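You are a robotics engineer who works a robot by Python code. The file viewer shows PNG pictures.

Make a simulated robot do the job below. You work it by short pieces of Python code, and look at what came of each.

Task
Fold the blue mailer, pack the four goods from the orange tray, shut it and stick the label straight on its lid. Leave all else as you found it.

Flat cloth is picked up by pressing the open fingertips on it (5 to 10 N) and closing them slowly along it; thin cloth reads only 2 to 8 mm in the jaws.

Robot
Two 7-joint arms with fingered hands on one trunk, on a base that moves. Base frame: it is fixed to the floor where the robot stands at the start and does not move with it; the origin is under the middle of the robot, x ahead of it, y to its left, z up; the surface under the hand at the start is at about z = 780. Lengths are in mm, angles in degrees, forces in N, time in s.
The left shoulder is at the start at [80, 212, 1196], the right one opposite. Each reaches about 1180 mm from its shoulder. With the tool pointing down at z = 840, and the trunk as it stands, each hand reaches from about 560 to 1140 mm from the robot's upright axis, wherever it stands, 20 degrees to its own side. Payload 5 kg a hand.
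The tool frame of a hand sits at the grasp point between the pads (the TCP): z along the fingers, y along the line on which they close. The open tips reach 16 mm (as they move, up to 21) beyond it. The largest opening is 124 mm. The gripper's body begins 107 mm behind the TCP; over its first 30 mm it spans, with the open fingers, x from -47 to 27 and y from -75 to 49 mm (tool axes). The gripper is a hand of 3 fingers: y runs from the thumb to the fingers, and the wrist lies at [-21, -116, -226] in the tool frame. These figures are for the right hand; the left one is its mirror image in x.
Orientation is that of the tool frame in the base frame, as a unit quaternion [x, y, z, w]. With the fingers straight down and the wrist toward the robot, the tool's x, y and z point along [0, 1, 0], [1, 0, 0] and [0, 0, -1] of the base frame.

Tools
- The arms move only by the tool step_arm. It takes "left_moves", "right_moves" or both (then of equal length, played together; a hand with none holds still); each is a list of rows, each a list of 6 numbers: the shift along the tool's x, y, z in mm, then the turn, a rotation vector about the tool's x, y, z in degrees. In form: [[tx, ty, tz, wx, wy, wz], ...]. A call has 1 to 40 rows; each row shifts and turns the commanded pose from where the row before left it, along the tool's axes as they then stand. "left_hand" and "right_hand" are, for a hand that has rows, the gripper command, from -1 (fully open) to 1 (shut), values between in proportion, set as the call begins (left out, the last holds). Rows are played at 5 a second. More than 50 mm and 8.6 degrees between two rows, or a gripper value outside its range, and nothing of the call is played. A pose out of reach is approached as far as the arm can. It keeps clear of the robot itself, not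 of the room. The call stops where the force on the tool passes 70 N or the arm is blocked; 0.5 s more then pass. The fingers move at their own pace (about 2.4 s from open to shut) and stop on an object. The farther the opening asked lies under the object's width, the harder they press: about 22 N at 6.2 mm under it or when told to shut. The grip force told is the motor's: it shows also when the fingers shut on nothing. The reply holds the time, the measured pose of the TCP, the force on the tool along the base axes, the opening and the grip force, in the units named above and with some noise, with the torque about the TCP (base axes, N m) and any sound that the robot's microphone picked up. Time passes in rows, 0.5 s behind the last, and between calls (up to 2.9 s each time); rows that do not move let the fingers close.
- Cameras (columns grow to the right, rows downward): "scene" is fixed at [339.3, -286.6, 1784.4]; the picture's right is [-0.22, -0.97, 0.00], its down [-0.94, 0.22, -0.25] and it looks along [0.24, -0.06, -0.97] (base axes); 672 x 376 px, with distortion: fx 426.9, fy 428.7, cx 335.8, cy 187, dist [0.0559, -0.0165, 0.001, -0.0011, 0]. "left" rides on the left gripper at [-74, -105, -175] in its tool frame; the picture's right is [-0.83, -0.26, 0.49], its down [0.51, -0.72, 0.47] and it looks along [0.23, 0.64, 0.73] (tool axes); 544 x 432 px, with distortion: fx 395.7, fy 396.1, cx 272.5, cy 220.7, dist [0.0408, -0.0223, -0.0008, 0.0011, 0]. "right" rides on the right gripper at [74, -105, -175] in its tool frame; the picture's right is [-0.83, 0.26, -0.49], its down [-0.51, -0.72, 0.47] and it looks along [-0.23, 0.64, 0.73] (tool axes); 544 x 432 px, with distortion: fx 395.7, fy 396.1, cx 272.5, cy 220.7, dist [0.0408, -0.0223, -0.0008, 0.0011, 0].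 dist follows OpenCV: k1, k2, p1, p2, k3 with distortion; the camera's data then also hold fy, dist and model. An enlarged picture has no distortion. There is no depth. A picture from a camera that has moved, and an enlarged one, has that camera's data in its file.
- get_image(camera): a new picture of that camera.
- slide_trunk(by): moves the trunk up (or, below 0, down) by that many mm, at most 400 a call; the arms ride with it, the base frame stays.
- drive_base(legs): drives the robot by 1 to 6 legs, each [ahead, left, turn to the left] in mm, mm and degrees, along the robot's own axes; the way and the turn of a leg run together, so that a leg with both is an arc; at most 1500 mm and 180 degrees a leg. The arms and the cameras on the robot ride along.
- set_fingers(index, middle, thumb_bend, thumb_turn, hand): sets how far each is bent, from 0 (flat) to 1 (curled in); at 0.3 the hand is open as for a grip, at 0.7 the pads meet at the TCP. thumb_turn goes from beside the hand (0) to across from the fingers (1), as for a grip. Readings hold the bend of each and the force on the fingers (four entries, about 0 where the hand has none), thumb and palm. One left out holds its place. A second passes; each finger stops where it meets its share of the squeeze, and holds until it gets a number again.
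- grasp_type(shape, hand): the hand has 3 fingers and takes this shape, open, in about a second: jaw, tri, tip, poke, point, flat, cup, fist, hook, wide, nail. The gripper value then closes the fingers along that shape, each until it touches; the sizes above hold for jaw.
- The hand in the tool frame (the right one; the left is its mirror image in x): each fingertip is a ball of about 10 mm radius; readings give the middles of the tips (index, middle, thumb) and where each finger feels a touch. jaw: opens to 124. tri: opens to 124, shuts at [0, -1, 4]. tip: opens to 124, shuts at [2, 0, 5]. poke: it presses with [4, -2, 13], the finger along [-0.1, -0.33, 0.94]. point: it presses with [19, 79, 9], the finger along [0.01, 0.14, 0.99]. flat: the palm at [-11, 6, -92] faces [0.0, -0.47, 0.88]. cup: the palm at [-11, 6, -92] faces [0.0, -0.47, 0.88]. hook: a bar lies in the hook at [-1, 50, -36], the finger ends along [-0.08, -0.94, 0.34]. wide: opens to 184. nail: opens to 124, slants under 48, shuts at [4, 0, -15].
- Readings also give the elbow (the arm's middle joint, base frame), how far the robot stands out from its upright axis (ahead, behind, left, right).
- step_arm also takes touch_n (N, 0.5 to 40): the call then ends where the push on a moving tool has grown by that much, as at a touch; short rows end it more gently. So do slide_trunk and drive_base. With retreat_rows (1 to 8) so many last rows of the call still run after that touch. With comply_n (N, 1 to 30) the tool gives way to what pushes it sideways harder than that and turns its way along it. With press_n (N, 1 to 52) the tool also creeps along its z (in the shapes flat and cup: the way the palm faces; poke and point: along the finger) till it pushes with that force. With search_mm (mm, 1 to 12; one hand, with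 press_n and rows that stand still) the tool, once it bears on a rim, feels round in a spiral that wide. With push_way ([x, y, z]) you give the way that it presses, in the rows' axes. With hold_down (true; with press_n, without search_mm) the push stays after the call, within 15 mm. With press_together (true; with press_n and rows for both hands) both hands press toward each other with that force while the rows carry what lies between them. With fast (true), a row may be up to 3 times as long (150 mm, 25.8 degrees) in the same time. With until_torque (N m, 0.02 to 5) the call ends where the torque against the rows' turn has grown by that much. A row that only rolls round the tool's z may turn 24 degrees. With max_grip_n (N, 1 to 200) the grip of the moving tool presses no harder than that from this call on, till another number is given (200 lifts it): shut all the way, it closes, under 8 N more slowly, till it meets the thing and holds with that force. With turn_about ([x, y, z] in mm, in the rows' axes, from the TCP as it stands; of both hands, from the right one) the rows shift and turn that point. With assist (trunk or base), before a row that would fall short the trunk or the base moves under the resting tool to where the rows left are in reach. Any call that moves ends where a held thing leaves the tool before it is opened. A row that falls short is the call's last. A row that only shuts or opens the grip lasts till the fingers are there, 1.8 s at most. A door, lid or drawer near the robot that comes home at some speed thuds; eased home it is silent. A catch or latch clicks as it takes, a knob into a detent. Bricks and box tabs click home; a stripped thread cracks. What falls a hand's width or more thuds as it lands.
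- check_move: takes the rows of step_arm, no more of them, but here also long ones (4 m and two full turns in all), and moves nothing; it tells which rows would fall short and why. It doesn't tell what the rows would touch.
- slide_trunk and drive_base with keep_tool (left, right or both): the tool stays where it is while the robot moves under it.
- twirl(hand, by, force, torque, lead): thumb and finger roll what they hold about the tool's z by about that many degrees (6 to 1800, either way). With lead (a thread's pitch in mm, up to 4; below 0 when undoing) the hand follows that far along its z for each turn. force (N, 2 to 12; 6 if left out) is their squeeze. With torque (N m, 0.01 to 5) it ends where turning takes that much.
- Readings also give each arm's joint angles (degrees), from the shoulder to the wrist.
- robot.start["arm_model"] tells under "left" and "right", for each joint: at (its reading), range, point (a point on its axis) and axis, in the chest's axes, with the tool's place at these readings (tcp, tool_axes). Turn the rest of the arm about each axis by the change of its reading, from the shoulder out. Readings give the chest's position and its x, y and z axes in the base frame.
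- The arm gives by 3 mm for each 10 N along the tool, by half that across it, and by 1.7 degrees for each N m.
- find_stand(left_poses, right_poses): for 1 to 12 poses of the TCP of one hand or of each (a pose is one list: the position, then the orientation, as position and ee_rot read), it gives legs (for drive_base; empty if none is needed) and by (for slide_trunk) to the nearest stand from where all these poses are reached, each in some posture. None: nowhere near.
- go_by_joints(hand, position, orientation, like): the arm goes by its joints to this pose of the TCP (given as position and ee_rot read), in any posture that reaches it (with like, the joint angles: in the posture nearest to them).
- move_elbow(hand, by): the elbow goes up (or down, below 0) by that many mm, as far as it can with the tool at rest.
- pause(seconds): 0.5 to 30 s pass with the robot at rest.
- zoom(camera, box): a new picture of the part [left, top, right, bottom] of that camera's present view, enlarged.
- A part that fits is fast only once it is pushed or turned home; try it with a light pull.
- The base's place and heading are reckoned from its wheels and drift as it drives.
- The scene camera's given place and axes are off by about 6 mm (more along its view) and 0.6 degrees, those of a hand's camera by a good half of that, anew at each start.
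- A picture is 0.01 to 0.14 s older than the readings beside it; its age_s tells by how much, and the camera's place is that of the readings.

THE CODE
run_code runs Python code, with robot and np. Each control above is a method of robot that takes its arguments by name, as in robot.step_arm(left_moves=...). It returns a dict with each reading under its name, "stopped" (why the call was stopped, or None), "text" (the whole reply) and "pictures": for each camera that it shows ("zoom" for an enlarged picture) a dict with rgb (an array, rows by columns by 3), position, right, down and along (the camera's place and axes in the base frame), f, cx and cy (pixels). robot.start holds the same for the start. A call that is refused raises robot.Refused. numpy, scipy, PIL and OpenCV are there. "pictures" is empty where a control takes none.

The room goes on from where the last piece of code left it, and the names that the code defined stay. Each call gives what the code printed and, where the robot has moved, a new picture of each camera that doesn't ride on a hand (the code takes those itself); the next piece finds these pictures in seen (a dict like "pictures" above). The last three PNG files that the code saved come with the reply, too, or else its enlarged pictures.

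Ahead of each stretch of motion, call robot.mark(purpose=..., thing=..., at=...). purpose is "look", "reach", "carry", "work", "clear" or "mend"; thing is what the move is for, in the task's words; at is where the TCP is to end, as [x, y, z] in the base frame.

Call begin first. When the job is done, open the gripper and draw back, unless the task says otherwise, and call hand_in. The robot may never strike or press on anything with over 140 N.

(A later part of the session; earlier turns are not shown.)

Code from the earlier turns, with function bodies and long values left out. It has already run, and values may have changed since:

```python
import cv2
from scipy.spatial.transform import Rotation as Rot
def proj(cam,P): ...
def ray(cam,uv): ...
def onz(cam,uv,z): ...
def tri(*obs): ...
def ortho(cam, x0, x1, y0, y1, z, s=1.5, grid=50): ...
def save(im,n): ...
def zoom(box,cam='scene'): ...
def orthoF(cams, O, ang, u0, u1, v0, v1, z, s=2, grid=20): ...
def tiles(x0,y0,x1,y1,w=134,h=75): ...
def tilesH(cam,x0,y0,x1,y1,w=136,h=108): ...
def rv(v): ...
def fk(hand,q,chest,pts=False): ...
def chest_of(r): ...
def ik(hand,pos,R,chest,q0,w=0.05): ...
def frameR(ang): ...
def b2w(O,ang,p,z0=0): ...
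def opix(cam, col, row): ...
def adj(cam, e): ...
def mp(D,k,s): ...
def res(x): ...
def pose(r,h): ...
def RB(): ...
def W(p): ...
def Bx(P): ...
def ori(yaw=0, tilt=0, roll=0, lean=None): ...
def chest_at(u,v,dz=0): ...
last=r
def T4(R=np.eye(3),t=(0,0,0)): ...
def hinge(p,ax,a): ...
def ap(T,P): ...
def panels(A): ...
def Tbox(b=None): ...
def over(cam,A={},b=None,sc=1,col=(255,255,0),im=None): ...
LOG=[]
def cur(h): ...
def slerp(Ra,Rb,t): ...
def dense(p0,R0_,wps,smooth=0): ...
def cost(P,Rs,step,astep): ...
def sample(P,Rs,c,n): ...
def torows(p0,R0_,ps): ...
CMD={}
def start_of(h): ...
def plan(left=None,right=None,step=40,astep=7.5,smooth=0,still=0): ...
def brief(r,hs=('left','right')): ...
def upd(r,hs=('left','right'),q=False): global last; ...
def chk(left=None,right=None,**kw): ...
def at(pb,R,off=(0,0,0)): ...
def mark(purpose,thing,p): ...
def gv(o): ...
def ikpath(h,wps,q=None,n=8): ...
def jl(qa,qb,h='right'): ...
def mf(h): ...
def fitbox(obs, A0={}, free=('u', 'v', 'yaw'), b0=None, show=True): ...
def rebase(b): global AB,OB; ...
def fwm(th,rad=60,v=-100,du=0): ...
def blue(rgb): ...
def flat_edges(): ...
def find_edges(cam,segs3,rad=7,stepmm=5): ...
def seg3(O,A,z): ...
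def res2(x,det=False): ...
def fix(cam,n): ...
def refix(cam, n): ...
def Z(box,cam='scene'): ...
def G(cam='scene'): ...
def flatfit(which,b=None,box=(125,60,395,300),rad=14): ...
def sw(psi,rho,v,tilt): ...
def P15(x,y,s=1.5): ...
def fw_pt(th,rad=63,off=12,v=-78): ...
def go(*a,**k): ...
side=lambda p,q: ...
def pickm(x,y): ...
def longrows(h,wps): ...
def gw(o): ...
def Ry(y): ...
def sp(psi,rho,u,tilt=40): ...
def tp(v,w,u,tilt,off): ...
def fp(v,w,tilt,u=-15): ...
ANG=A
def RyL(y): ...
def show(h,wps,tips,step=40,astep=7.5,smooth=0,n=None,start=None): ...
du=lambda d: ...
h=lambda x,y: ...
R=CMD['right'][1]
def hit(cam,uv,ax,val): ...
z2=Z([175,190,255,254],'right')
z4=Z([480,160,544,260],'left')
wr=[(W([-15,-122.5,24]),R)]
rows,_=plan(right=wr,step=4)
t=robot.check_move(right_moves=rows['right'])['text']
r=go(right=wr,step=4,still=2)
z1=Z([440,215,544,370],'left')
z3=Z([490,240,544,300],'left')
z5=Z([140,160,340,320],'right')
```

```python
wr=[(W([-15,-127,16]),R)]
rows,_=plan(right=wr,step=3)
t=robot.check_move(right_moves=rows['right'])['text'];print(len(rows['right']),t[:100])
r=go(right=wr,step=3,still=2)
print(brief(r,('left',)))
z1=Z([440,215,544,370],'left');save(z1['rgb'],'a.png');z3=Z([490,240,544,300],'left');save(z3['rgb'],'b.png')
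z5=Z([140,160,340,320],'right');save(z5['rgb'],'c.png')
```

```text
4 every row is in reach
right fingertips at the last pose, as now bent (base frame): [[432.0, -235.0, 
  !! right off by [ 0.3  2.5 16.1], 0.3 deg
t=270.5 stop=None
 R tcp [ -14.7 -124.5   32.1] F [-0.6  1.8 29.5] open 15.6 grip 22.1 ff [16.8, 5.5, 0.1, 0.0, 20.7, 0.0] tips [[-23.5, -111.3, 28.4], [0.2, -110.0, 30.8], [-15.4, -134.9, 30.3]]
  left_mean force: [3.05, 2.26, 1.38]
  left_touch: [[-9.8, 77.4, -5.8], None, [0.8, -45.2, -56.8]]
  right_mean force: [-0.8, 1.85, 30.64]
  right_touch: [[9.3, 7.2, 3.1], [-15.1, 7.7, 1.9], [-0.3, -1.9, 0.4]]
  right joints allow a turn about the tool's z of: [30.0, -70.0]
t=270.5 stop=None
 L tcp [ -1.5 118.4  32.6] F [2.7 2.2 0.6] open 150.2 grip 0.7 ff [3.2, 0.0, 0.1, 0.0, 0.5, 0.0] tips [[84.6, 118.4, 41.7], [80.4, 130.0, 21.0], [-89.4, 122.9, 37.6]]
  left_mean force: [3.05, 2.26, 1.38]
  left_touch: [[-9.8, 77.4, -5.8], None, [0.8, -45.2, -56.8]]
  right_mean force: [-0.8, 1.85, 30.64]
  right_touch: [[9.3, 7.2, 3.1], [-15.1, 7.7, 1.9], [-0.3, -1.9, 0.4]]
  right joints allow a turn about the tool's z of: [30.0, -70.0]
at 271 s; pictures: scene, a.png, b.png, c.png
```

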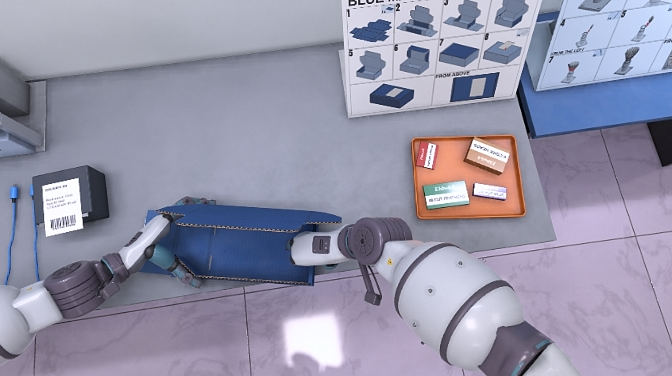

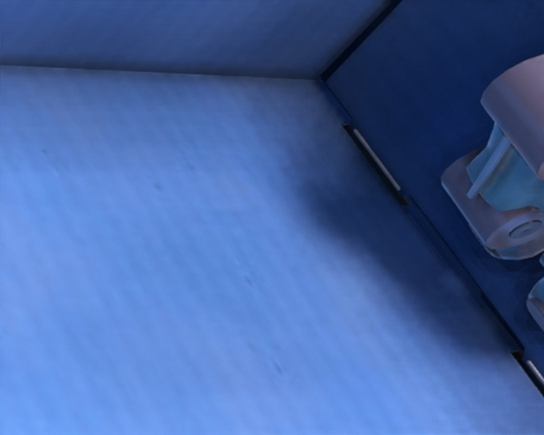

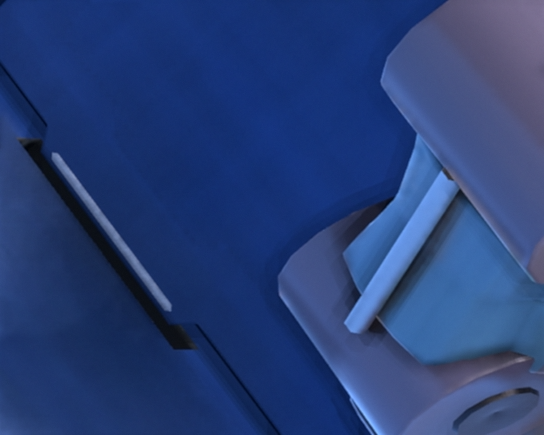

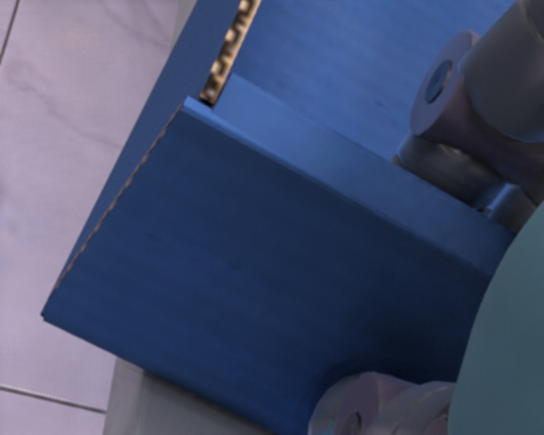

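```python
print([ (i,{k:v for k,v in L.items() if 'sound' in k or 'heard' in k}) for i,L in enumerate(LOG) if any('sound' in k or 'heard' in k for k in L)])
PKL=np.array([-4,-2,13.]);fL=np.array([0.1,-0.33,0.94]);PKLc=PKL-10*fL
wa=[(W([-10,178,82]),CMD['left'][1] if 'left' in CMD else cur('left')[1])]
for yaw,tilt,roll in((0,38,0),(-15,40,0),(-15,40,10),(-25,45,0),(-10,38,-15)):
    Rp=ori(yaw,tilt,roll)
    wb=[at([-62,40,118],ori(yaw/2,tilt*.6,lean=[-22,0,0]),PKLc),at([-60,-95,112],Rp,PKLc),at([-58,-116,98],Rp,PKLc),at([-58,-116,75],Rp,PKLc)]
    rows,_=plan(left=wa+wb,smooth=1)
    t=robot.check_move(left_moves=rows['left'])['text'];print(yaw,tilt,roll,len(rows['left']),t[:400]);print((RB().T@Rp@fL).round(2))
Rp=ori(-15,40,0)
ikpath('left',wa+[at([-62,40,118],ori(-7,24,lean=[-22,0,0]),PKLc),at([-60,-95,112],Rp,PKLc),at([-58,-116,98],Rp,PKLc)])
```

```text
[]
0 38 0 12 every row is in reach
left fingertips at the last pose, as now bent (base frame): [[458.0, -245.0, 915.0], [464.0, -223.0, 909.0], [328.0, -195.0, 810.0]]
[ 0.32  0.1  -0.94]
-15 40 0 12 every row is in reach
left fingertips at the last pose, as now bent (base frame): [[449.0, -258.0, 917.0], [461.0, -239.0, 911.0], [339.0, -179.0, 807.0]]
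[ 0.37  0.01 -0.93]
-15 40 10 13 every row is in reach
left fingertips at the last pose, as now bent (base frame): [[443.0, -267.0, 915.0], [455.0, -247.0, 914.0], [344.0, -172.0, 809.0]]
[ 0.41  0.16 -0.9 ]
-25 45 0 13 every row is in reach
left fingertips at the last pose, as now bent (base frame): [[438.0, -262.0, 922.0], [454.0, -246.0, 916.0], [351.0, -172.0, 801.0]]
[ 0.43 -0.09 -0.9 ]
-10 38 -15 12 every row is in reach
left fingertips at the last pose, as now bent (base frame): [[460.0, -241.0, 913.0], [469.0, -223.0, 902.0], [328.0, -194.0, 810.0]]
[ 0.29 -0.2  -0.94]
[ -7. 158.  66.] [ 88.  70. -84. 119.  39. -16.  98.] 0.0 elbow [-396.  673.  319.] d 533.0
[-18. 158.  87.] [ 86.  71. -80. 124.  31. -23. 102.] 0.0 elbow [-407.  679.  322.] d 499.0
[-33. 122.  98.] [ 84.  67. -77. 130.  16. -39. 108.] 0.0 elbow [-388.  663.  298.] d 452.0
[-48.  85. 108.] [ 83.  61. -78. 136.   7. -55. 107.] 0.0 elbow [-354.  635.  271.] d 415.0
[-63.  48. 118.] [ 84.  53. -80. 139.  -1. -72. 102.] 0.0 elbow [-311.  591.  240.] d 392.0
[-63.  -5. 117.] [ 86.  43. -84. 137.  -9. -81.  95.] 0.0 elbow [-266.  530.  214.] d 407.0
[-62. -60. 115.] [ 87.  34. -89. 133. -15. -87.  89.] 0.0 elbow [-228.  465.  198.] d 435.0
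[ -60. -110.  100.] [ 88.  27. -92. 127. -20. -89.  85.] 0.0 elbow [-208.  408.  185.] d 474.0
at 271 s; pictures: scene
```

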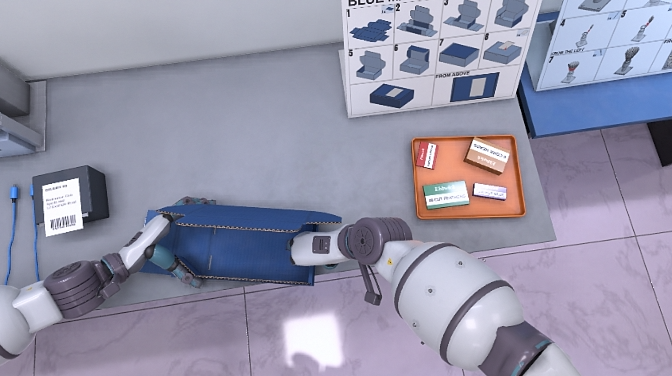

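```python
RL0=cur('left')[1]
wa=[(W([0,140,50]),RL0),(W([-10,178,84]),RL0)]
mark('reach','top of the right inner wall',W([-58,-116,98]))
r=go(left=wa,step=18,left_hand=-1)
r=upd(robot.grasp_type(shape='poke',hand='left'))
print(r['left_fingertips'],r['left_bend'])
l=G('left');s=Z([20,150,400,364]);r_=G('right')
A=dict(ANG,aR=70,bR=110)
save(over(s,A,sc=1.5),'a.png'); save(over(l,A,sc=1.5),'b.png');save(over(r_,A,sc=1.5),'c.png')
```

```text
t=272.7 stop=None
 L tcp [-11.1 178.6  83.2] F [0.2 0.7 0.4] open 183.9 grip 0.0 ff [0.1, 0.1, 0.1, 0.1, 0.1, 0.0] tips [[89.9, 190.3, 102.0], [91.0, 203.2, 80.8], [-114.4, 194.6, 94.7]]
  right_touch: [[9.2, 7.7, 3.0], [-15.1, 8.4, 2.3], [-0.3, -2.4, 1.4]]
  left joints allow a turn about the tool's z of: [360.0, -170.0]
t=274.3 stop=None
 L tcp [-11.1 178.5  82.9] F [-1.3 -0.2  0.4] open 0.0 grip 0.0 ff [0.0, 0.0, 0.1, 0.0, 0.0, 0.2] tips [[-15.9, 174.5, 86.5], [-14.6, 227.8, 105.9], [-6.1, 198.1, 127.9]]
 R tcp [ -14.6 -124.9   31.6] F [-0.5  1.8 28.4] open 15.6 grip 22.0 ff [16.5, 5.7, 0.0, 0.1, 20.4, 0.0] tips [[-23.5, -111.7, 27.9], [0.4, -110.1, 29.6], [-15.4, -134.4, 30.3]]
  right_touch: [[9.0, 7.4, 2.5], [-16.3, 8.4, 2.1], [0.6, -1.6, 0.8]]
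[[-5.3, -4.8, 1.0], [12.1, -3.2, -53.0], [-23.5, 4.9, -43.0]] [0.72, 0.91, 1.0, 0.82]
at 274 s; pictures: scene, a.png, b.png, c.png
```

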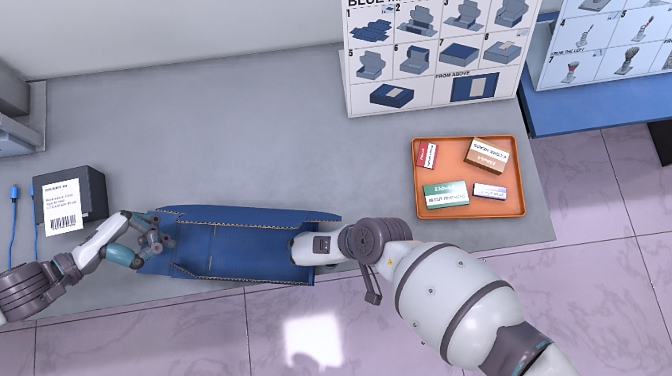

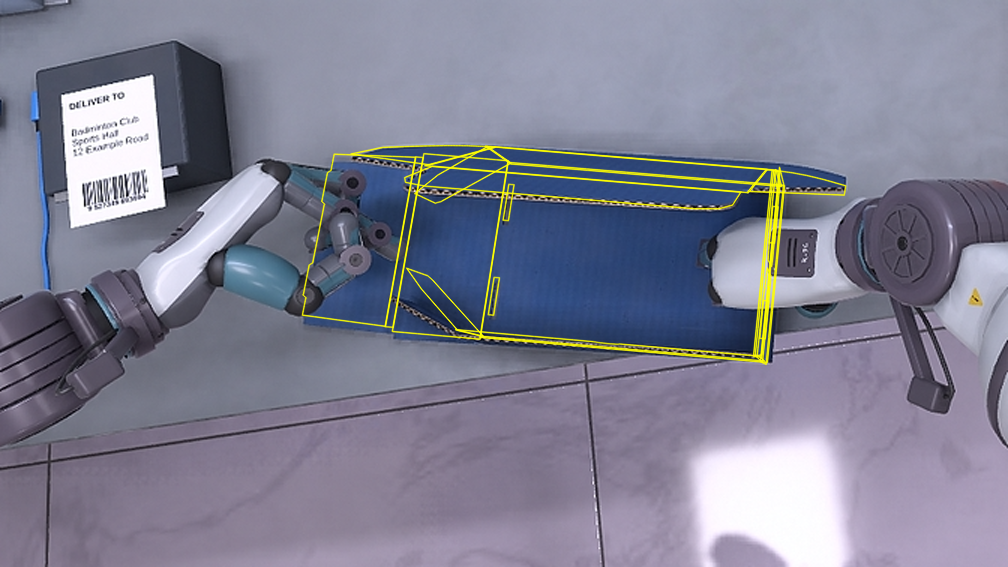

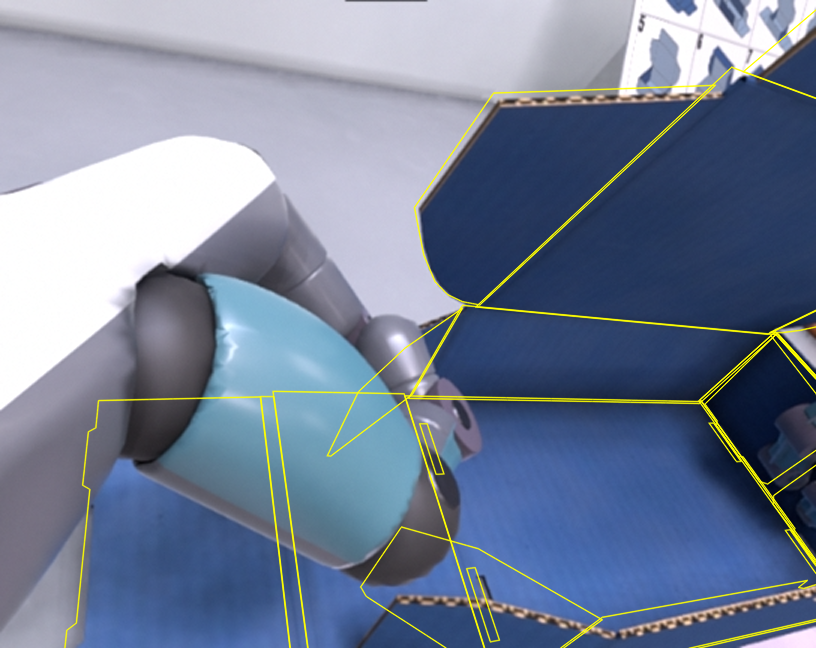

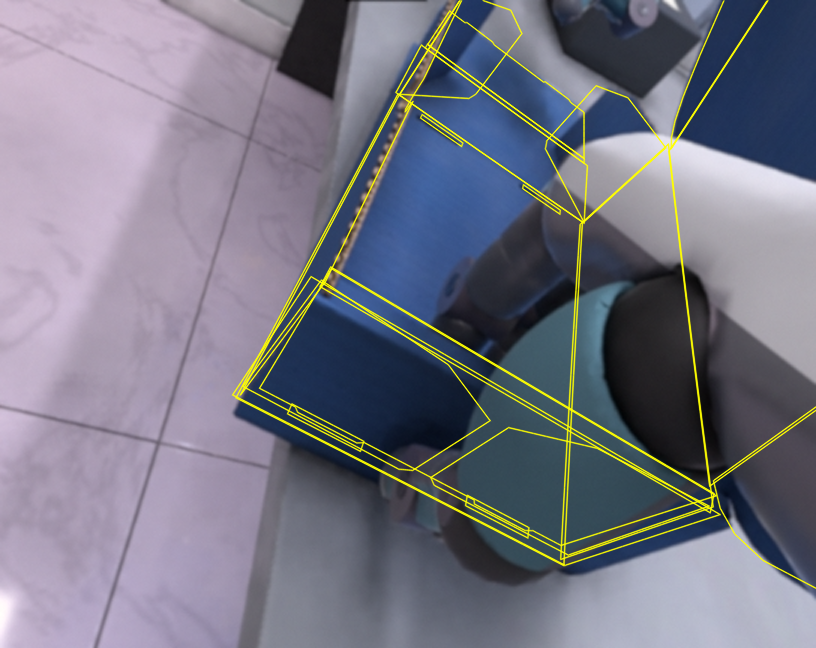

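```python
def chain(pts,rs,n=6):
    out=[]
    for a,b,ra,rb in zip(pts[:-1],pts[1:],rs[:-1],rs[1:]):
        for t in np.linspace(0,1,n): out.append([*(np.array(a)*(1-t)+np.array(b)*t),ra*(1-t)+rb*t])
    return out
def bodyS(m):
    o=chain([(-10*m,20,-112),(-10*m,-45,-125),(-18*m,-80,-180),(-21*m,-116,-226)],[34,36,40,55])
    o+=chain([(20*m,-95,-200),(74*m,-105,-175)],[12,22])
    return o
def pinchS(m): return np.array(chain([(9*m,13,3),(9*m,24,-22),(9*m,45,-48),(9*m,30,-100)],[11,13,13,14])+chain([(-16*m,13,3),(-16*m,24,-22),(-16*m,45,-48),(-16*m,30,-100)],[11,13,13,14])+chain([(0,-10,2),(0,-28,-25),(0,-50,-62),(0,-40,-110)],[11,14,18,22])+bodyS(m))
def pokeS(m): return np.array(chain([(5*m,-5,1),(7*m,8,-22),(9*m,35,-48),(9*m,30,-100)],[11,13,13,14])+chain([(-12*m,-3,-53),(-14*m,0,-28),(-16*m,30,-45),(-16*m,30,-100)],[11,13,13,14])+chain([(23*m,5,-43),(15*m,-25,-35),(5*m,-52,-60),(0,-40,-110)],[11,14,18,22])+bodyS(m))
def clear(S1,P1,S2,P2):
    a=S1[:,:3]@P1[1].T+P1[0];b=S2[:,:3]@P2[1].T+P2[0]
    D=np.linalg.norm(a[:,None]-b[None],axis=2)-S1[:,3][:,None]-S2[:,3][None];i,j=np.unravel_index(D.argmin(),D.shape)
    return round(D.min(),1),S1[i,:3].round(0),S2[j,:3].round(0)
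PKc=np.array([-5.3,-4.8,1.0])
print([ (np.round(j['range'])) for j in robot.start['arm_model']['left']['joints']] if 'joints' in robot.start['arm_model']['left'] else robot.start['arm_model']['left'].keys())
for yaw,tilt,lf in((0,30,0),(-15,35,0),(-30,25,10),(-45,25,15),(-60,22,20),(-75,20,25),(-90,20,25),(-45,30,10),(-30,30,5)):
    Rp=ori(yaw,tilt,lean=[0,-lf,0]);P=at([-58,-116,88],Rp,PKc)
    q=np.array(last['left_joint angles'])
    Pd,Rs=dense(*start_of('left'),[P]);c=cost(Pd,Rs,40,7.5)
    for p,R_ in sample(Pd,Rs,c,10): q,e=ik('left',p,R_,chest_of(last),q)
    _,_,J=fk('left',q,chest_of(last),True)
    print(yaw,tilt,lf,clear(pokeS(-1),P,pinchS(1),cur('right')),q.round(0),round(e,1),Bx(J[3]).round(0),(RB().T@Rp@fL).round(2))
```

```text
dict_keys(['at', 'range', 'point', 'axis', 'slides', 'tcp', 'tool_axes'])
0 30 0 (np.float64(-3.5), array([ -9.,  35., -48.]), array([ -10.,    7., -115.])) [  94.   19.  -93.  122.   -4. -107.   93.] 0.0 [-170.  343.  216.] [ 0.18  0.1  -0.98]
-15 35 0 (np.float64(1.5), array([ 16.,  30., -45.]), array([ -10.,   20., -112.])) [ 89.  26. -91. 126. -13. -89.  85.] 0.0 [-202.  405.  193.] [ 0.29  0.03 -0.96]
-30 25 10 (np.float64(-3.5), array([ 16.,  30., -45.]), array([ -10.,   20., -112.])) [ 91.  32. -90. 127.  -8. -72.  76.] 0.0 [-208.  447.  217.] [ 0.31  0.04 -0.95]
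-45 25 15 (np.float64(-1.1), array([ 16.,  30., -45.]), array([ -10.,   20., -112.])) [ 92.  37. -90. 126.  -7. -54.  67.] 0.0 [-223.  484.  230.] [ 0.39  0.   -0.92]
-60 22 20 (np.float64(1.2), array([ 16.,  30., -45.]), array([ -10.,    7., -115.])) [ 99.  39. -95. 124.   1. -40.  56.] 0.0 [-211.  499.  277.] [ 0.44  0.01 -0.9 ]
-75 20 25 (np.float64(6.1), array([ 16.,  24., -42.]), array([ -10.,    7., -115.])) [ 110.   39. -104.  122.   10.  -28.   45.] 0.0 [-190.  495.  343.] [ 0.51  0.01 -0.86]
-90 20 25 (np.float64(6.4), array([ 14.,   0., -28.]), array([ -10.,   20., -112.])) [ 126.   34. -119.  117.   20.  -12.   40.] 0.0 [-166.  462.  446.] [ 0.51 -0.01 -0.86]
-45 30 10 (np.float64(-2.6), array([ 16.,  30., -45.]), array([ -10.,   20., -112.])) [ 90.  38. -88. 126.  -9. -50.  69.] 0.0 [-234.  493.  221.] [ 0.37 -0.06 -0.93]
-30 30 5 (np.float64(-3.9), array([ 16.,  30., -45.]), array([ -10.,   20., -112.])) [ 90.  33. -89. 127.  -9. -70.  77.] 0.0 [-215.  454.  211.] [ 0.29 -0.01 -0.96]
at 274 s; pictures: none, as the robot has not moved
```

```python
print(robot.start['arm_model']['left']['range'])
for yaw,tilt,lf in((-60,22,35),(-60,30,30),(-75,20,35),(-75,30,35),(-65,25,38),(-45,30,28),(-80,30,40),(-70,35,35)):
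    Rp=ori(yaw,tilt,lean=[0,-lf,0]);P=at([-62,-116,88],Rp,PKc)
    q=np.array(last['left_joint angles'])
    Pd,Rs=dense(*start_of('left'),[P]);c=cost(Pd,Rs,40,7.5)
    for p,R_ in sample(Pd,Rs,c,10): q,e=ik('left',p,R_,chest_of(last),q)
    _,_,J=fk('left',q,chest_of(last),True)
    S=pokeS(-1);Pw=np.array([Bx(P[0]+P[1]@s[:3]) for s in S]);low=(Pw[:,2]-S[:,3])[12:].min()
    print(yaw,tilt,lf,clear(S,P,pinchS(1),cur('right'))[0],q.round(0),round(e,1),Bx(J[3]).round(0),(RB().T@Rp@fL).round(2),'low',low.round(0),int(c[-1]))
```

```text
[[-66.0, 170.0], [-23.0, 147.0], [-147.0, 147.0], [2.0, 144.0], [-164.0, 164.0], [-115.0, 115.0], [-172.0, 172.0]]
-60 22 35 18.1 [ 90.  39. -92. 126. -19. -43.  53.] 0.0 [-236.  501.  226.] [ 0.66  0.01 -0.75] low 81.0 13
-60 30 30 16.4 [ 85.  41. -87. 124. -24. -33.  58.] 0.0 [-262.  516.  202.] [ 0.64 -0.11 -0.76] low 78.0 12
-75 20 35 16.0 [ 104.   39. -101.  124.   -2.  -33.   43.] 0.0 [-202.  500.  306.] [ 0.65  0.01 -0.76] low 86.0 14
-75 30 35 15.5 [ 95.  43. -94. 122. -16. -20.  48.] 0.0 [-237.  524.  259.] [ 0.68 -0.15 -0.72] low 81.0 14
-65 25 38 19.0 [ 89.  41. -91. 125. -22. -35.  51.] 0.0 [-245.  512.  224.] [ 0.71 -0.05 -0.7 ] low 77.0 13
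-45 30 28 20.0 [ 79.  38. -85. 126. -34. -49.  66.] 0.0 [-274.  493.  160.] [ 0.64 -0.06 -0.77] low 72.0 11
-80 30 40 17.4 [ 98.  43. -96. 121. -17. -17.  44.] 0.0 [-230.  524.  275.] [ 0.73 -0.16 -0.67] low 80.0 15
-70 35 35 16.6 [ 83.  43. -84. 121. -29. -17.  54.] 0.0 [-275.  530.  200.] [ 0.7  -0.22 -0.68] low 64.0 14
at 274 s; pictures: none, as the robot has not moved
```

```python
Rp=ori(-65,20,lean=[0,-32,0])
R0=start_of('left')[1]
mid=lambda Ra,Rb,t: Ra@Rot.from_rotvec(t*Rot.from_matrix(Ra.T@Rb).as_rotvec()).as_matrix()
wb=[at([-30,120,112],mid(R0,Rp,.25),PKc),at([-62,-50,116],mid(R0,Rp,.9),PKc),at([-62,-105,112],Rp,PKc),at([-61,-116.5,100],Rp,PKc)]
rows,_=plan(left=wb,smooth=1)
Pd,Rs=dense(*start_of('left'),wb,1);c=cost(Pd,Rs,40,7.5)
print([clear(pokeS(-1),P,pinchS(1),cur('right'))[0] for P in sample(Pd,Rs,c,13)])
t=robot.check_move(left_moves=rows['left'])['text'];print(len(rows['left']),t[:100])
if 'fall short' not in t:
    r=go(left=wb,smooth=1);print(brief(r,('right',)))
    l=G('left');r_=G('right');s=Z([260,220,360,300])
    save(over(s,A,sc=1.5),'a.png'); save(over(l,A,sc=1.5),'b.png');save(over(r_,A,sc=1.5),'c.png')
```

```text
[np.float64(215.2), np.float64(198.6), np.float64(182.7), np.float64(162.8), np.float64(142.5), np.float64(122.7), np.float64(103.4), np.float64(84.8), np.float64(67.2), np.float64(50.6), np.float64(36.1), np.float64(16.5), np.float64(13.6)]
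14 every row is in reach
left fingertips at the last pose, as now bent (base frame): [[397.0, -224.0, 8
  !! left off by [-0.9  1.8  1.1], 0.2 deg
t=277.7 stop=None
 L tcp [ -57.7 -116.2  106.8] F [-0.9 -1.1  0.1] open 0.0 grip 0.0 ff [0.0, 0.0, 0.0, 0.0, 0.0, 0.1] tips [[-61.8, -114.8, 98.7], [-84.0, -89.3, 151.0], [-101.3, -115.0, 128.5]]
  right_touch: [[8.5, 7.2, 3.0], [-16.4, 7.9, 1.9], [-0.5, -1.9, 0.9]]
  left joints allow a turn about the tool's z of: [80.0, -160.0]
t=277.7 stop=None
 R tcp [ -15.6 -125.4   31. ] F [ 0.1  0.3 26.6] open 15.6 grip 21.7 ff [15.7, 5.4, 0.0, 0.0, 21.3, 0.0] tips [[-24.4, -112.3, 27.3], [-0.3, -110.2, 27.9], [-16.3, -134.9, 29.7]]
  right_touch: [[8.5, 7.2, 3.0], [-16.4, 7.9, 1.9], [-0.5, -1.9, 0.9]]
  left joints allow a turn about the tool's z of: [80.0, -160.0]
at 278 s; pictures: scene, a.png, b.png, c.png
```

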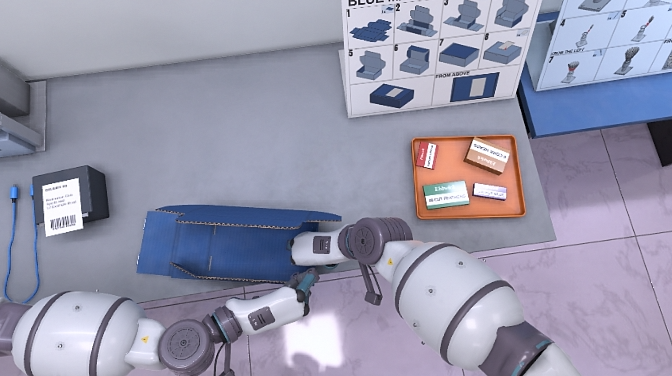

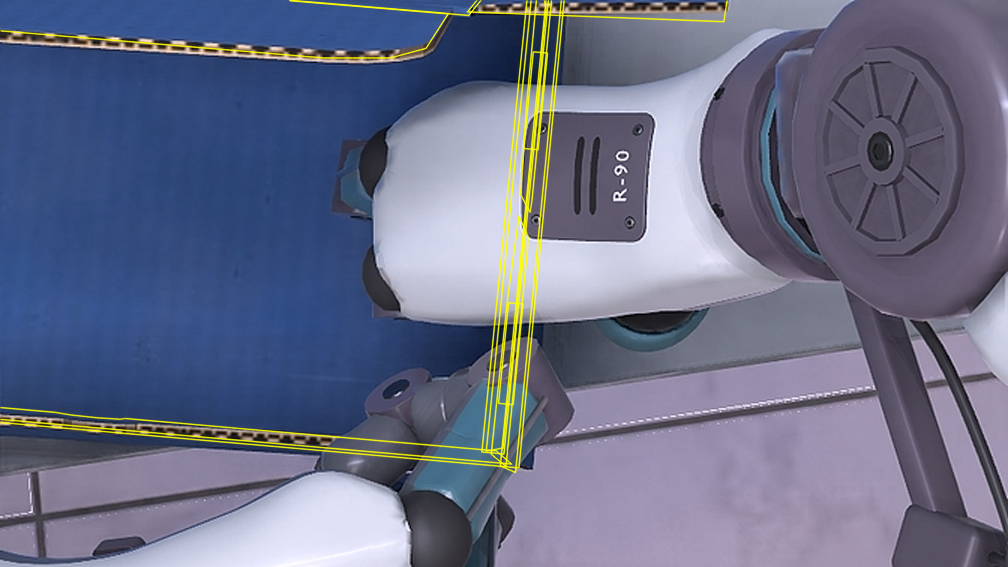

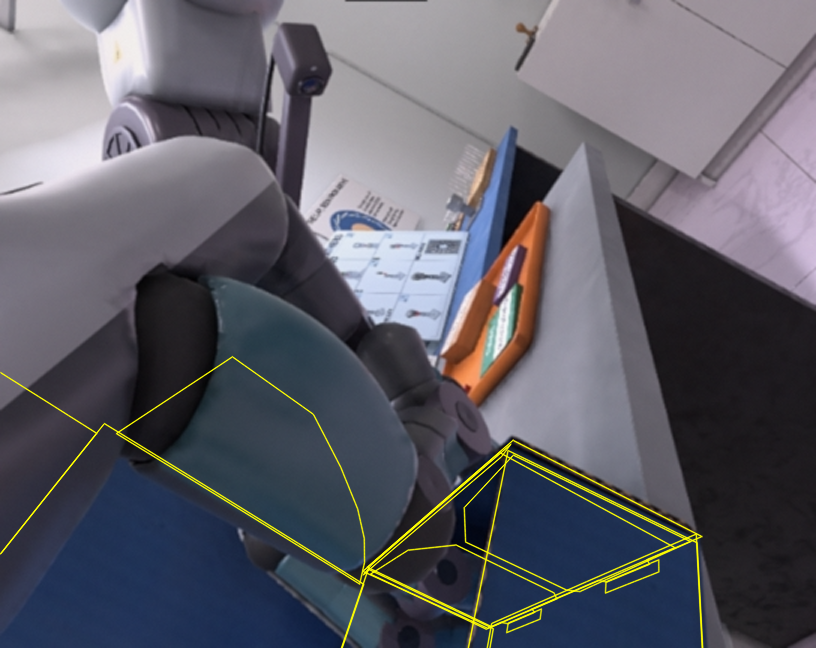

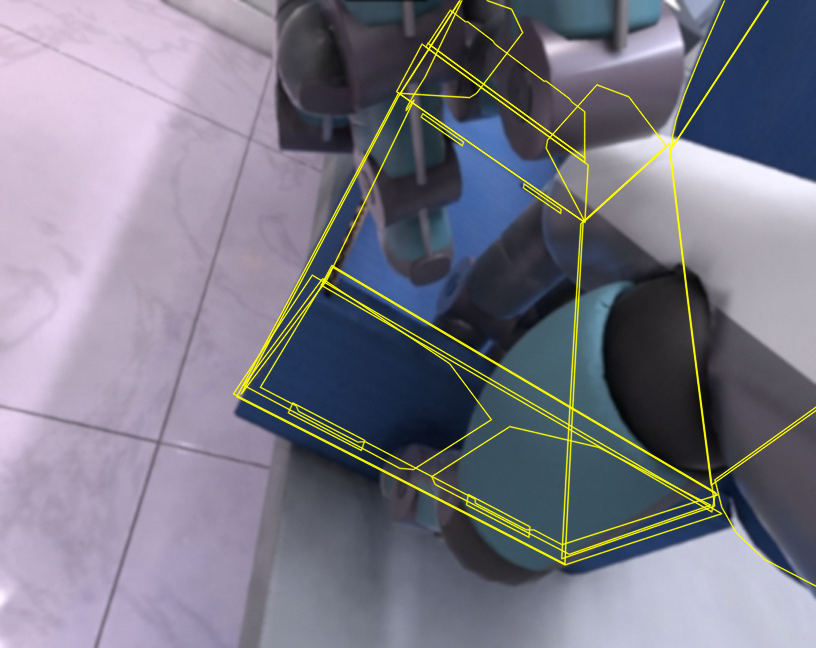

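```python
z=Z([200,120,340,232],'right');im=z['rgb'].copy()
p,R_=cur('left');c0=p+R_@np.array(last['left_fingertips'][0])
uv=proj(z,c0);rad=10*z['f']/np.linalg.norm(c0-z['position'])
cv2.circle(im,(int(uv[0]),int(uv[1])),int(rad),(255,255,0),1)
for v,w,col in((-119.4,80.5,(255,0,0)),(-126.2,78,(0,255,0))):
    a=proj(z,W([-74.5,v,w]));b_=proj(z,W([-30,v,w]));cv2.line(im,tuple(int(x) for x in a),tuple(int(x) for x in b_),col,1)
save(cv2.resize(im,None,fx=1.5,fy=1.5),'a.png')
z=Z([300,270,480,400],'left');im=z['rgb'].copy()
uv=proj(z,c0);rad=10*z['f']/np.linalg.norm(c0-z['position'])
cv2.circle(im,(int(uv[0]),int(uv[1])),int(rad),(255,255,0),1)
for v,w,col in((-119.4,80.5,(255,0,0)),(-126.2,78,(0,255,0))):
    a=proj(z,W([-74.5,v,w]));b_=proj(z,W([-30,v,w]));cv2.line(im,tuple(int(x) for x in a),tuple(int(x) for x in b_),col,1)
save(cv2.resize(im,None,fx=1.5,fy=1.5),'b.png')
```

```text
at 278 s; pictures: a.png, b.png
```

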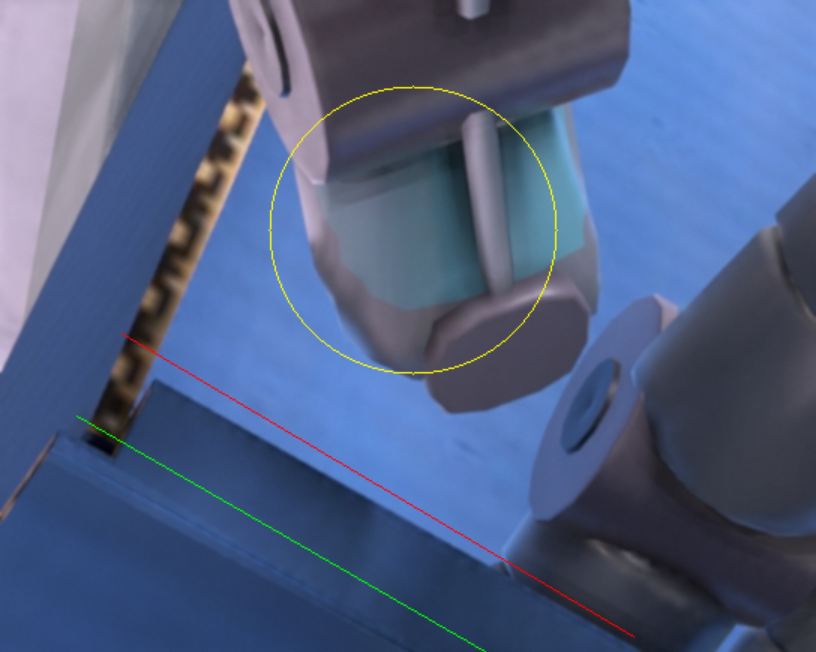

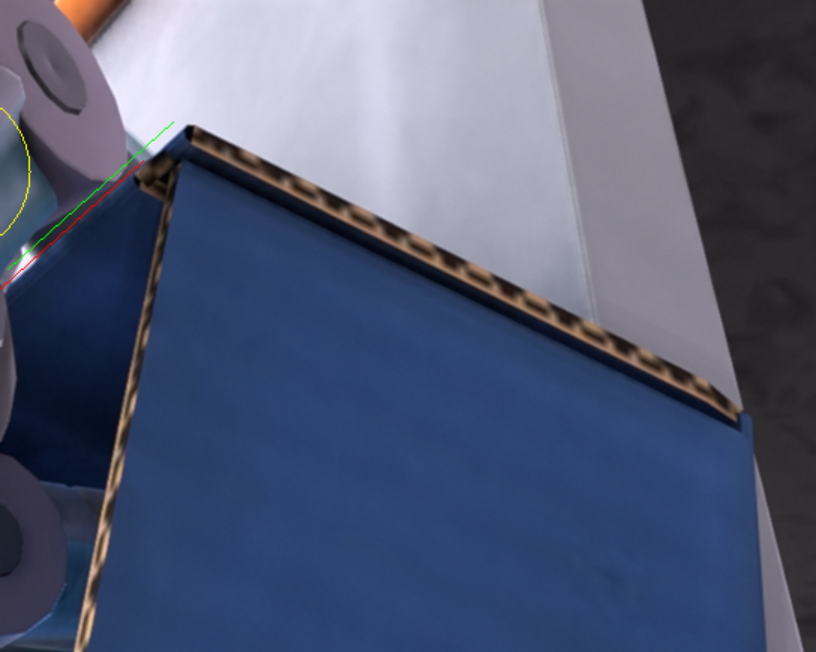

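```python
wb=[at([-61,-120.5,92],Rp,PKc),at([-61,-120.5,72],Rp,PKc)]
mark('work','top of the right inner wall',wb[-1][0])
r=go(left=wb,step=5,still=2);print(brief(r,('right',)))
z=Z([200,120,340,232],'right');save(z['rgb'],'a.png')
z=Z([300,270,480,400],'left');save(z['rgb'],'b.png')
```

```text
!! left off by [ 0.3 -4.6  1. ], 0.7 deg
t=280.2 stop=None
 L tcp [ -56.5 -126.7   78.6] F [  1.4 -10.6   4.8] open 0.0 grip 0.1 ff [10.3, 0.0, 0.1, 0.0, 0.0, 0.0] tips [[-55.7, -134.8, 75.4], [-82.3, -99.1, 122.8], [-93.6, -110.5, 108.9]]
  left_mean force: [-1.35, -5.45, 3.89]
  left_touch: [[-2.7, 0.6, 3.9], None, None]
  right_mean force: [0.61, 2.38, 26.71]
  right_touch: [[9.3, 6.7, 4.1], [-15.9, 8.4, 2.2], [-0.2, -2.1, 0.2]]
  left joints allow a turn about the tool's z of: [90.0, -170.0]
t=280.2 stop=None
 R tcp [ -15.6 -125.8   30.6] F [-0.4  3.1 28.4] open 15.5 grip 22.2 ff [16.9, 6.1, 0.0, 0.0, 19.5, 0.0] tips [[-24.0, -111.8, 28.0], [-0.3, -110.5, 27.5], [-16.4, -135.2, 29.3]]
  left_mean force: [-1.35, -5.45, 3.89]
  left_touch: [[-2.7, 0.6, 3.9], None, None]
  right_mean force: [0.61, 2.38, 26.71]
  right_touch: [[9.3, 6.7, 4.1], [-15.9, 8.4, 2.2], [-0.2, -2.1, 0.2]]
  left joints allow a turn about the tool's z of: [90.0, -170.0]
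at 280 s; pictures: scene, a.png, b.png
```

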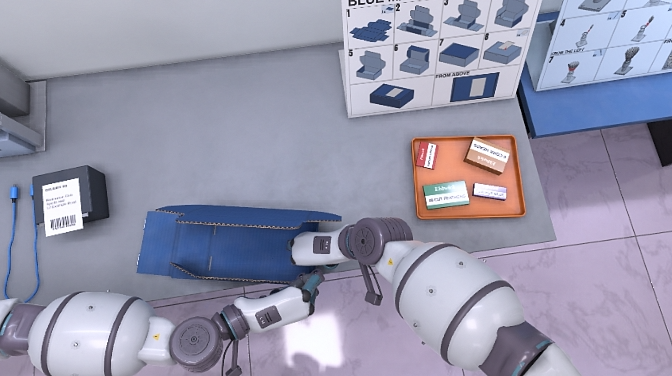

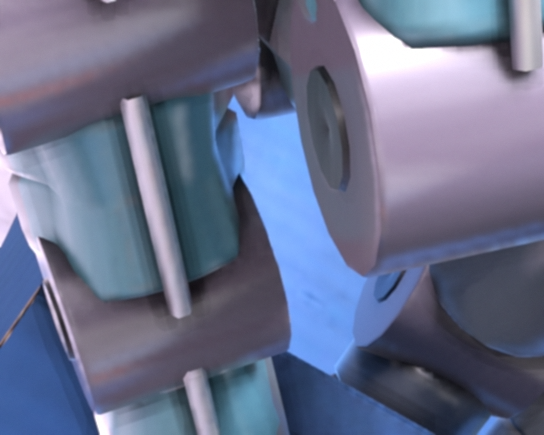

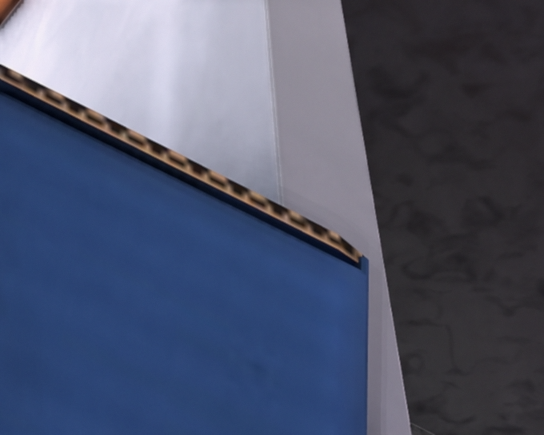

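```python
print(last['left_fingertips'],last['left_bend'])
Rp=ori(-86,20,lean=[0,-31,0])
R0=start_of('left')[1]
wb=[at([-61,-122,98],mid(R0,Rp,.5),PKc),at([-62,-118,97],Rp,PKc)]
rows,_=plan(left=wb,smooth=1)
Pd,Rs=dense(*start_of('left'),wb+[at([-62,-118,85],Rp,PKc)],1);c=cost(Pd,Rs,40,7.5)
print([float(clear(pokeS(-1),P,pinchS(1),cur('right'))[0]) for P in sample(Pd,Rs,c,5)])
t=robot.check_move(left_moves=rows['left'])['text'];print(len(rows['left']),t[:100])
if 'fall short' not in t:
    mark('mend','top of the right inner wall',wb[-1][0])
    r=go(left=wb,step=10,smooth=1,max_grip_n=200);print(brief(r,('right',)));print(r['left_fingertips'])
    def lookpoke():
        p,R_=cur('left');c0=p+R_@np.array(last['left_fingertips'][0])
        for cam,box,fn in(('right',[200,120,340,232],'a.png'),('left',[270,240,450,380],'b.png')):
            z=Z(box,cam);im=z['rgb'].copy()
            uv=proj(z,c0);rad=10*z['f']/np.linalg.norm(c0-z['position'])
            cv2.circle(im,(int(uv[0]),int(uv[1])),int(rad),(255,255,0),1)
            for v,w,col in((-119.4,80.5,(255,0,0)),(-126.2,78,(0,255,0))):
                a=proj(z,W([-74.5,v,w]));b_=proj(z,W([-30,v,w]));cv2.line(im,tuple(int(x) for x in a),tuple(int(x) for x in b_),col,1)
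            save(cv2.resize(im,None,fx=1.5,fy=1.5),fn)
    lookpoke()
```

```text
[[-4.3, 5.4, 5.4], [12.5, -4.9, -56.5], [-7.6, -3.9, -49.8]] [0.67, 0.93, 1.0, 1.0]
[14.5, 11.8, 10.6, 10.4, 13.2]
3 every row is in reach
left fingertips at the last pose, as now bent (base frame): [[394.0, -238.0, 8
  !! left off by [-0.9 -1.9 -1.5], 0.2 deg
t=281.6 stop=None
 L tcp [ -59.4 -123.7  100.5] F [ 0.2  0.2 -0.1] open 0.0 grip 0.0 ff [0.1, 0.1, 0.0, 0.0, 0.1, 0.0] tips [[-62.2, -126.2, 95.3], [-76.8, -98.8, 150.1], [-91.2, -102.1, 135.0]]
  right_touch: [[8.7, 7.8, 3.8], [-15.3, 8.7, 2.3], [0.0, -1.7, 1.4]]
  left joints allow a turn about the tool's z of: [150.0, -170.0]
t=281.6 stop=None
 R tcp [ -14.8 -125.4   29.6] F [-1.5  1.4 25.6] open 15.5 grip 21.6 ff [16.3, 5.3, 0.1, 0.0, 20.1, 0.0] tips [[-23.2, -111.5, 27.0], [0.5, -110.2, 26.5], [-14.7, -134.7, 29.4]]
  right_touch: [[8.7, 7.8, 3.8], [-15.3, 8.7, 2.3], [0.0, -1.7, 1.4]]
  left joints allow a turn about the tool's z of: [150.0, -170.0]
[[-5.3, 0.9, 3.6], [12.5, -4.9, -56.5], [-7.8, -5.0, -50.7]]
at 282 s; pictures: scene, a.png, b.png
```

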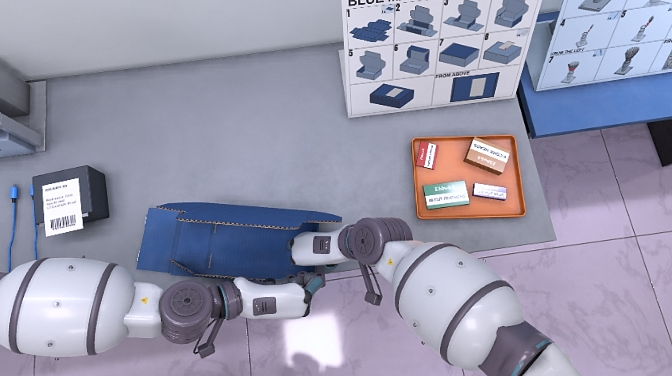

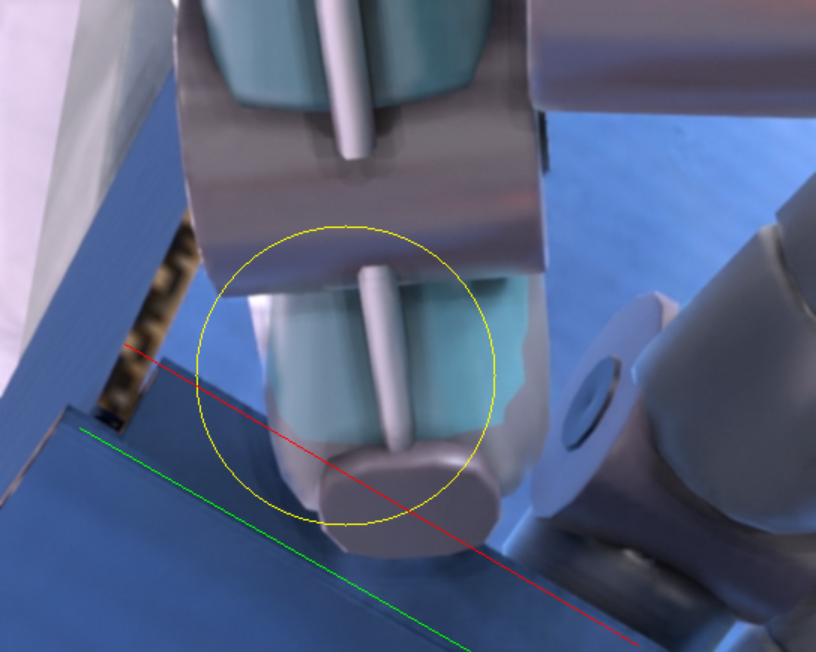

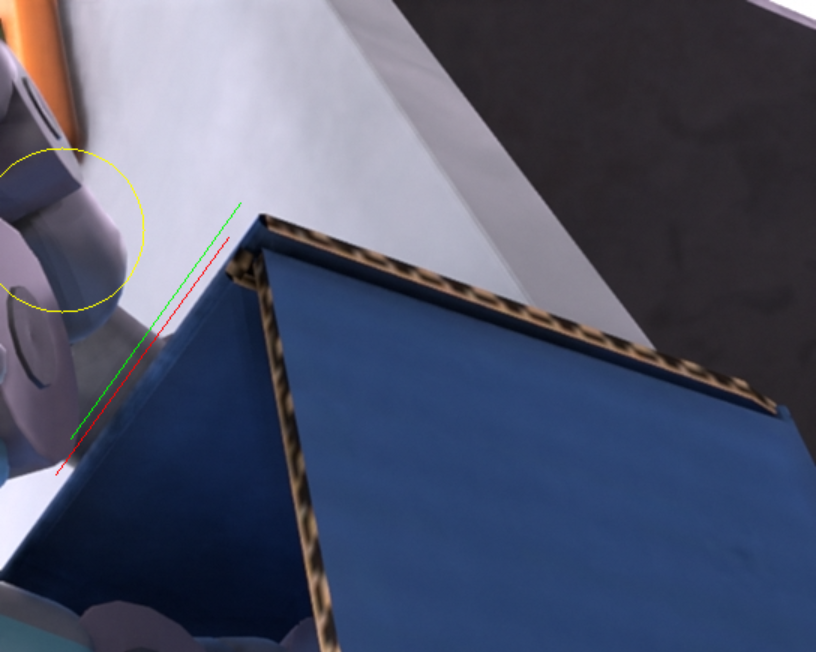

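```python
PKc=np.array([-5.3,0.9,3.6])
p0=Bx(CMD['left'][0]+CMD['left'][1]@PKc);print(p0.round(1))
wb=[at([-61,p0[1]+8.5,93],Rp,PKc),at([-61,p0[1]+8,76],Rp,PKc)]
mark('work','top of the right inner wall',wb[-1][0])
r=go(left=wb,step=5,still=2);print(brief(r,('right',)));print(r['left_fingertips'])
lookpoke()
```

```text
[ -62.2 -126.2   95.3]
  !! left off by [0.1 1.1 9.3], 0.6 deg
t=283.3 stop=None
 L tcp [ -58.1 -114.6   90.5] F [ 1.5  2.2 18.9] open 0.0 grip 0.1 ff [19.1, 0.0, 0.0, 0.0, 0.0, 0.0] tips [[-59.1, -119.1, 86.1], [-75.0, -89.4, 140.1], [-89.4, -94.5, 124.6]]
  left_mean force: [0.63, 2.98, 17.61]
  left_touch: [[-8.2, 4.8, 11.8], None, None]
  right_mean force: [0.51, -0.69, 24.12]
  right_touch: [[8.3, 7.7, 4.6], [-16.3, 8.5, 3.2], [0.0, -0.9, 1.4]]
  left joints allow a turn about the tool's z of: [270.0, -180.0]
t=283.3 stop=None
 R tcp [ -14.4 -126.8   30.2] F [ 0.8  0.4 23.8] open 15.4 grip 22.3 ff [16.2, 5.3, 0.1, 0.1, 20.5, 0.1] tips [[-22.7, -112.9, 27.6], [1.0, -111.6, 27.1], [-14.7, -135.7, 28.7]]
  left_mean force: [0.63, 2.98, 17.61]
  left_touch: [[-8.2, 4.8, 11.8], None, None]
  right_mean force: [0.51, -0.69, 24.12]
  right_touch: [[8.3, 7.7, 4.6], [-16.3, 8.5, 3.2], [0.0, -0.9, 1.4]]
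  left joints allow a turn about the tool's z of: [270.0, -180.0]
[[-3.4, 2.9, 4.6], [12.5, -4.9, -56.5], [-8.1, -3.5, -49.7]]
at 283 s; pictures: scene, a.png, b.png
```

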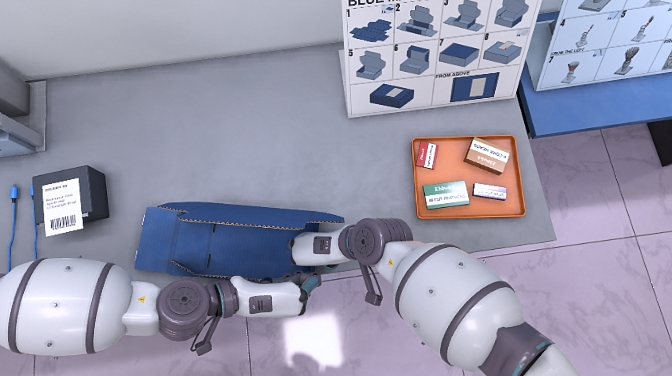

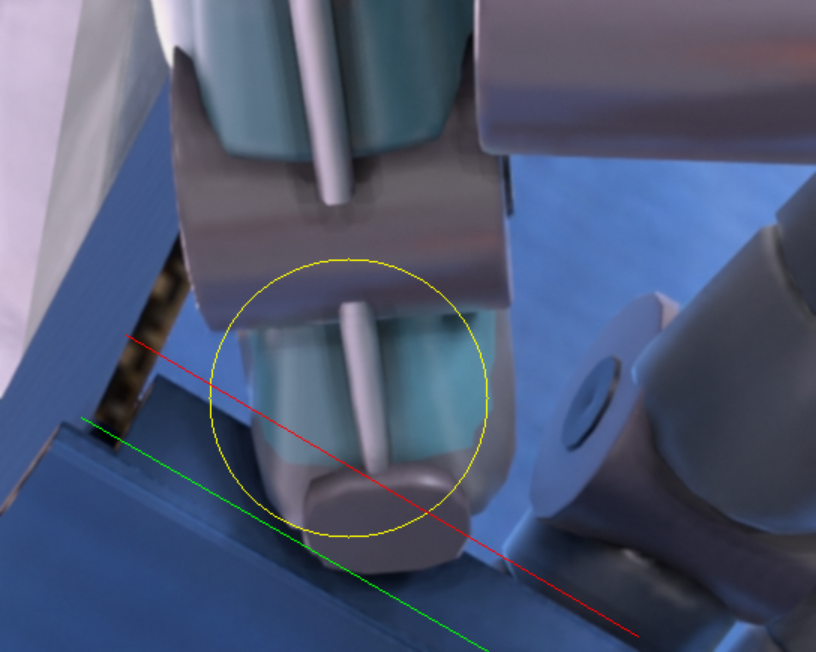

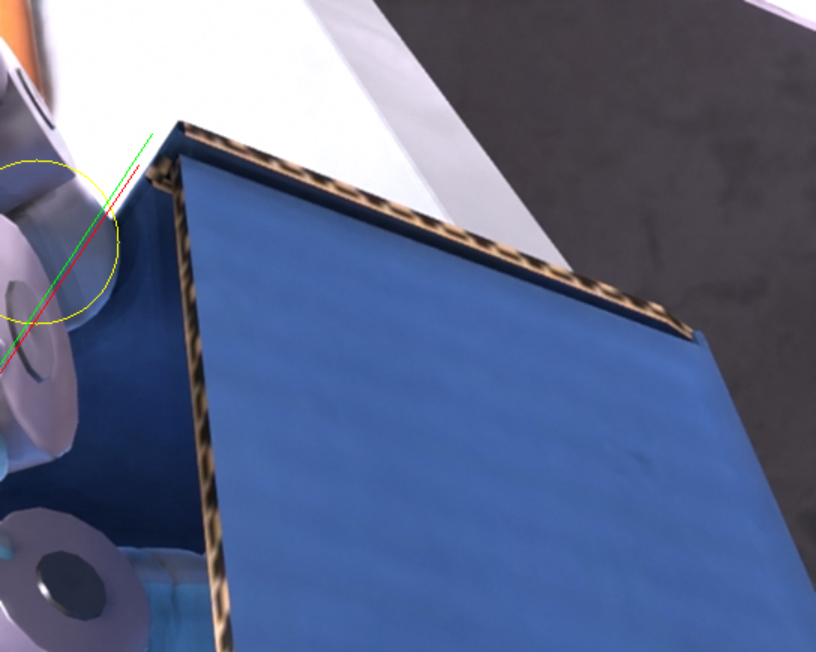

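```python
p0=Bx(CMD['left'][0]+CMD['left'][1]@PKc);print(p0.round(1))
wb=[at([-61,p0[1]+1,89],Rp,PKc),at([-61,p0[1]+5,90],Rp,PKc),at([-61,p0[1]+4.5,84],Rp,PKc),at([-61,p0[1]+3.5,70],Rp,PKc)]
r=go(left=wb,step=5,still=2);print(brief(r,('right',)));print(r['left_fingertips'])
lookpoke()
```

```text
[ -61.  -118.2   76. ]
  !! left off by [-0.7  0.4 14. ], 1.3 deg
t=285.8 stop=None
 L tcp [ -58.9 -111.8   89.2] F [ 2.   1.8 29.8] open 0.0 grip 0.0 ff [32.9, 0.0, 0.0, 0.0, 0.0, 0.0] tips [[-59.9, -120.7, 84.9], [-76.0, -85.9, 138.3], [-90.3, -91.2, 122.9]]
  left_mean force: [2.62, 1.73, 29.57]
  left_touch: [[-7.2, 11.9, 14.7], None, None]
  right_mean force: [0.38, -2.78, 23.61]
  right_touch: [[9.1, 6.5, 3.5], [-16.2, 7.2, 3.8], [0.1, -1.7, 1.0]]
  left joints allow a turn about the tool's z of: [270.0, -180.0]
t=285.8 stop=None
 R tcp [ -16.9 -127.1   30.5] F [ 0.8 -2.6 23.2] open 15.0 grip 21.3 ff [15.2, 4.6, 0.0, 0.0, 20.3, 0.0] tips [[-25.3, -113.2, 27.8], [-1.9, -112.5, 27.5], [-17.1, -136.7, 28.8]]
  left_mean force: [2.62, 1.73, 29.57]
  left_touch: [[-7.2, 11.9, 14.7], None, None]
  right_mean force: [0.38, -2.78, 23.61]
  right_touch: [[9.1, 6.5, 3.5], [-16.2, 7.2, 3.8], [0.1, -1.7, 1.0]]
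  left joints allow a turn about the tool's z of: [270.0, -180.0]
[[-3.7, 6.9, 6.1], [12.5, -4.9, -56.5], [-8.1, -3.5, -49.7]]
at 286 s; pictures: scene, a.png, b.png
```

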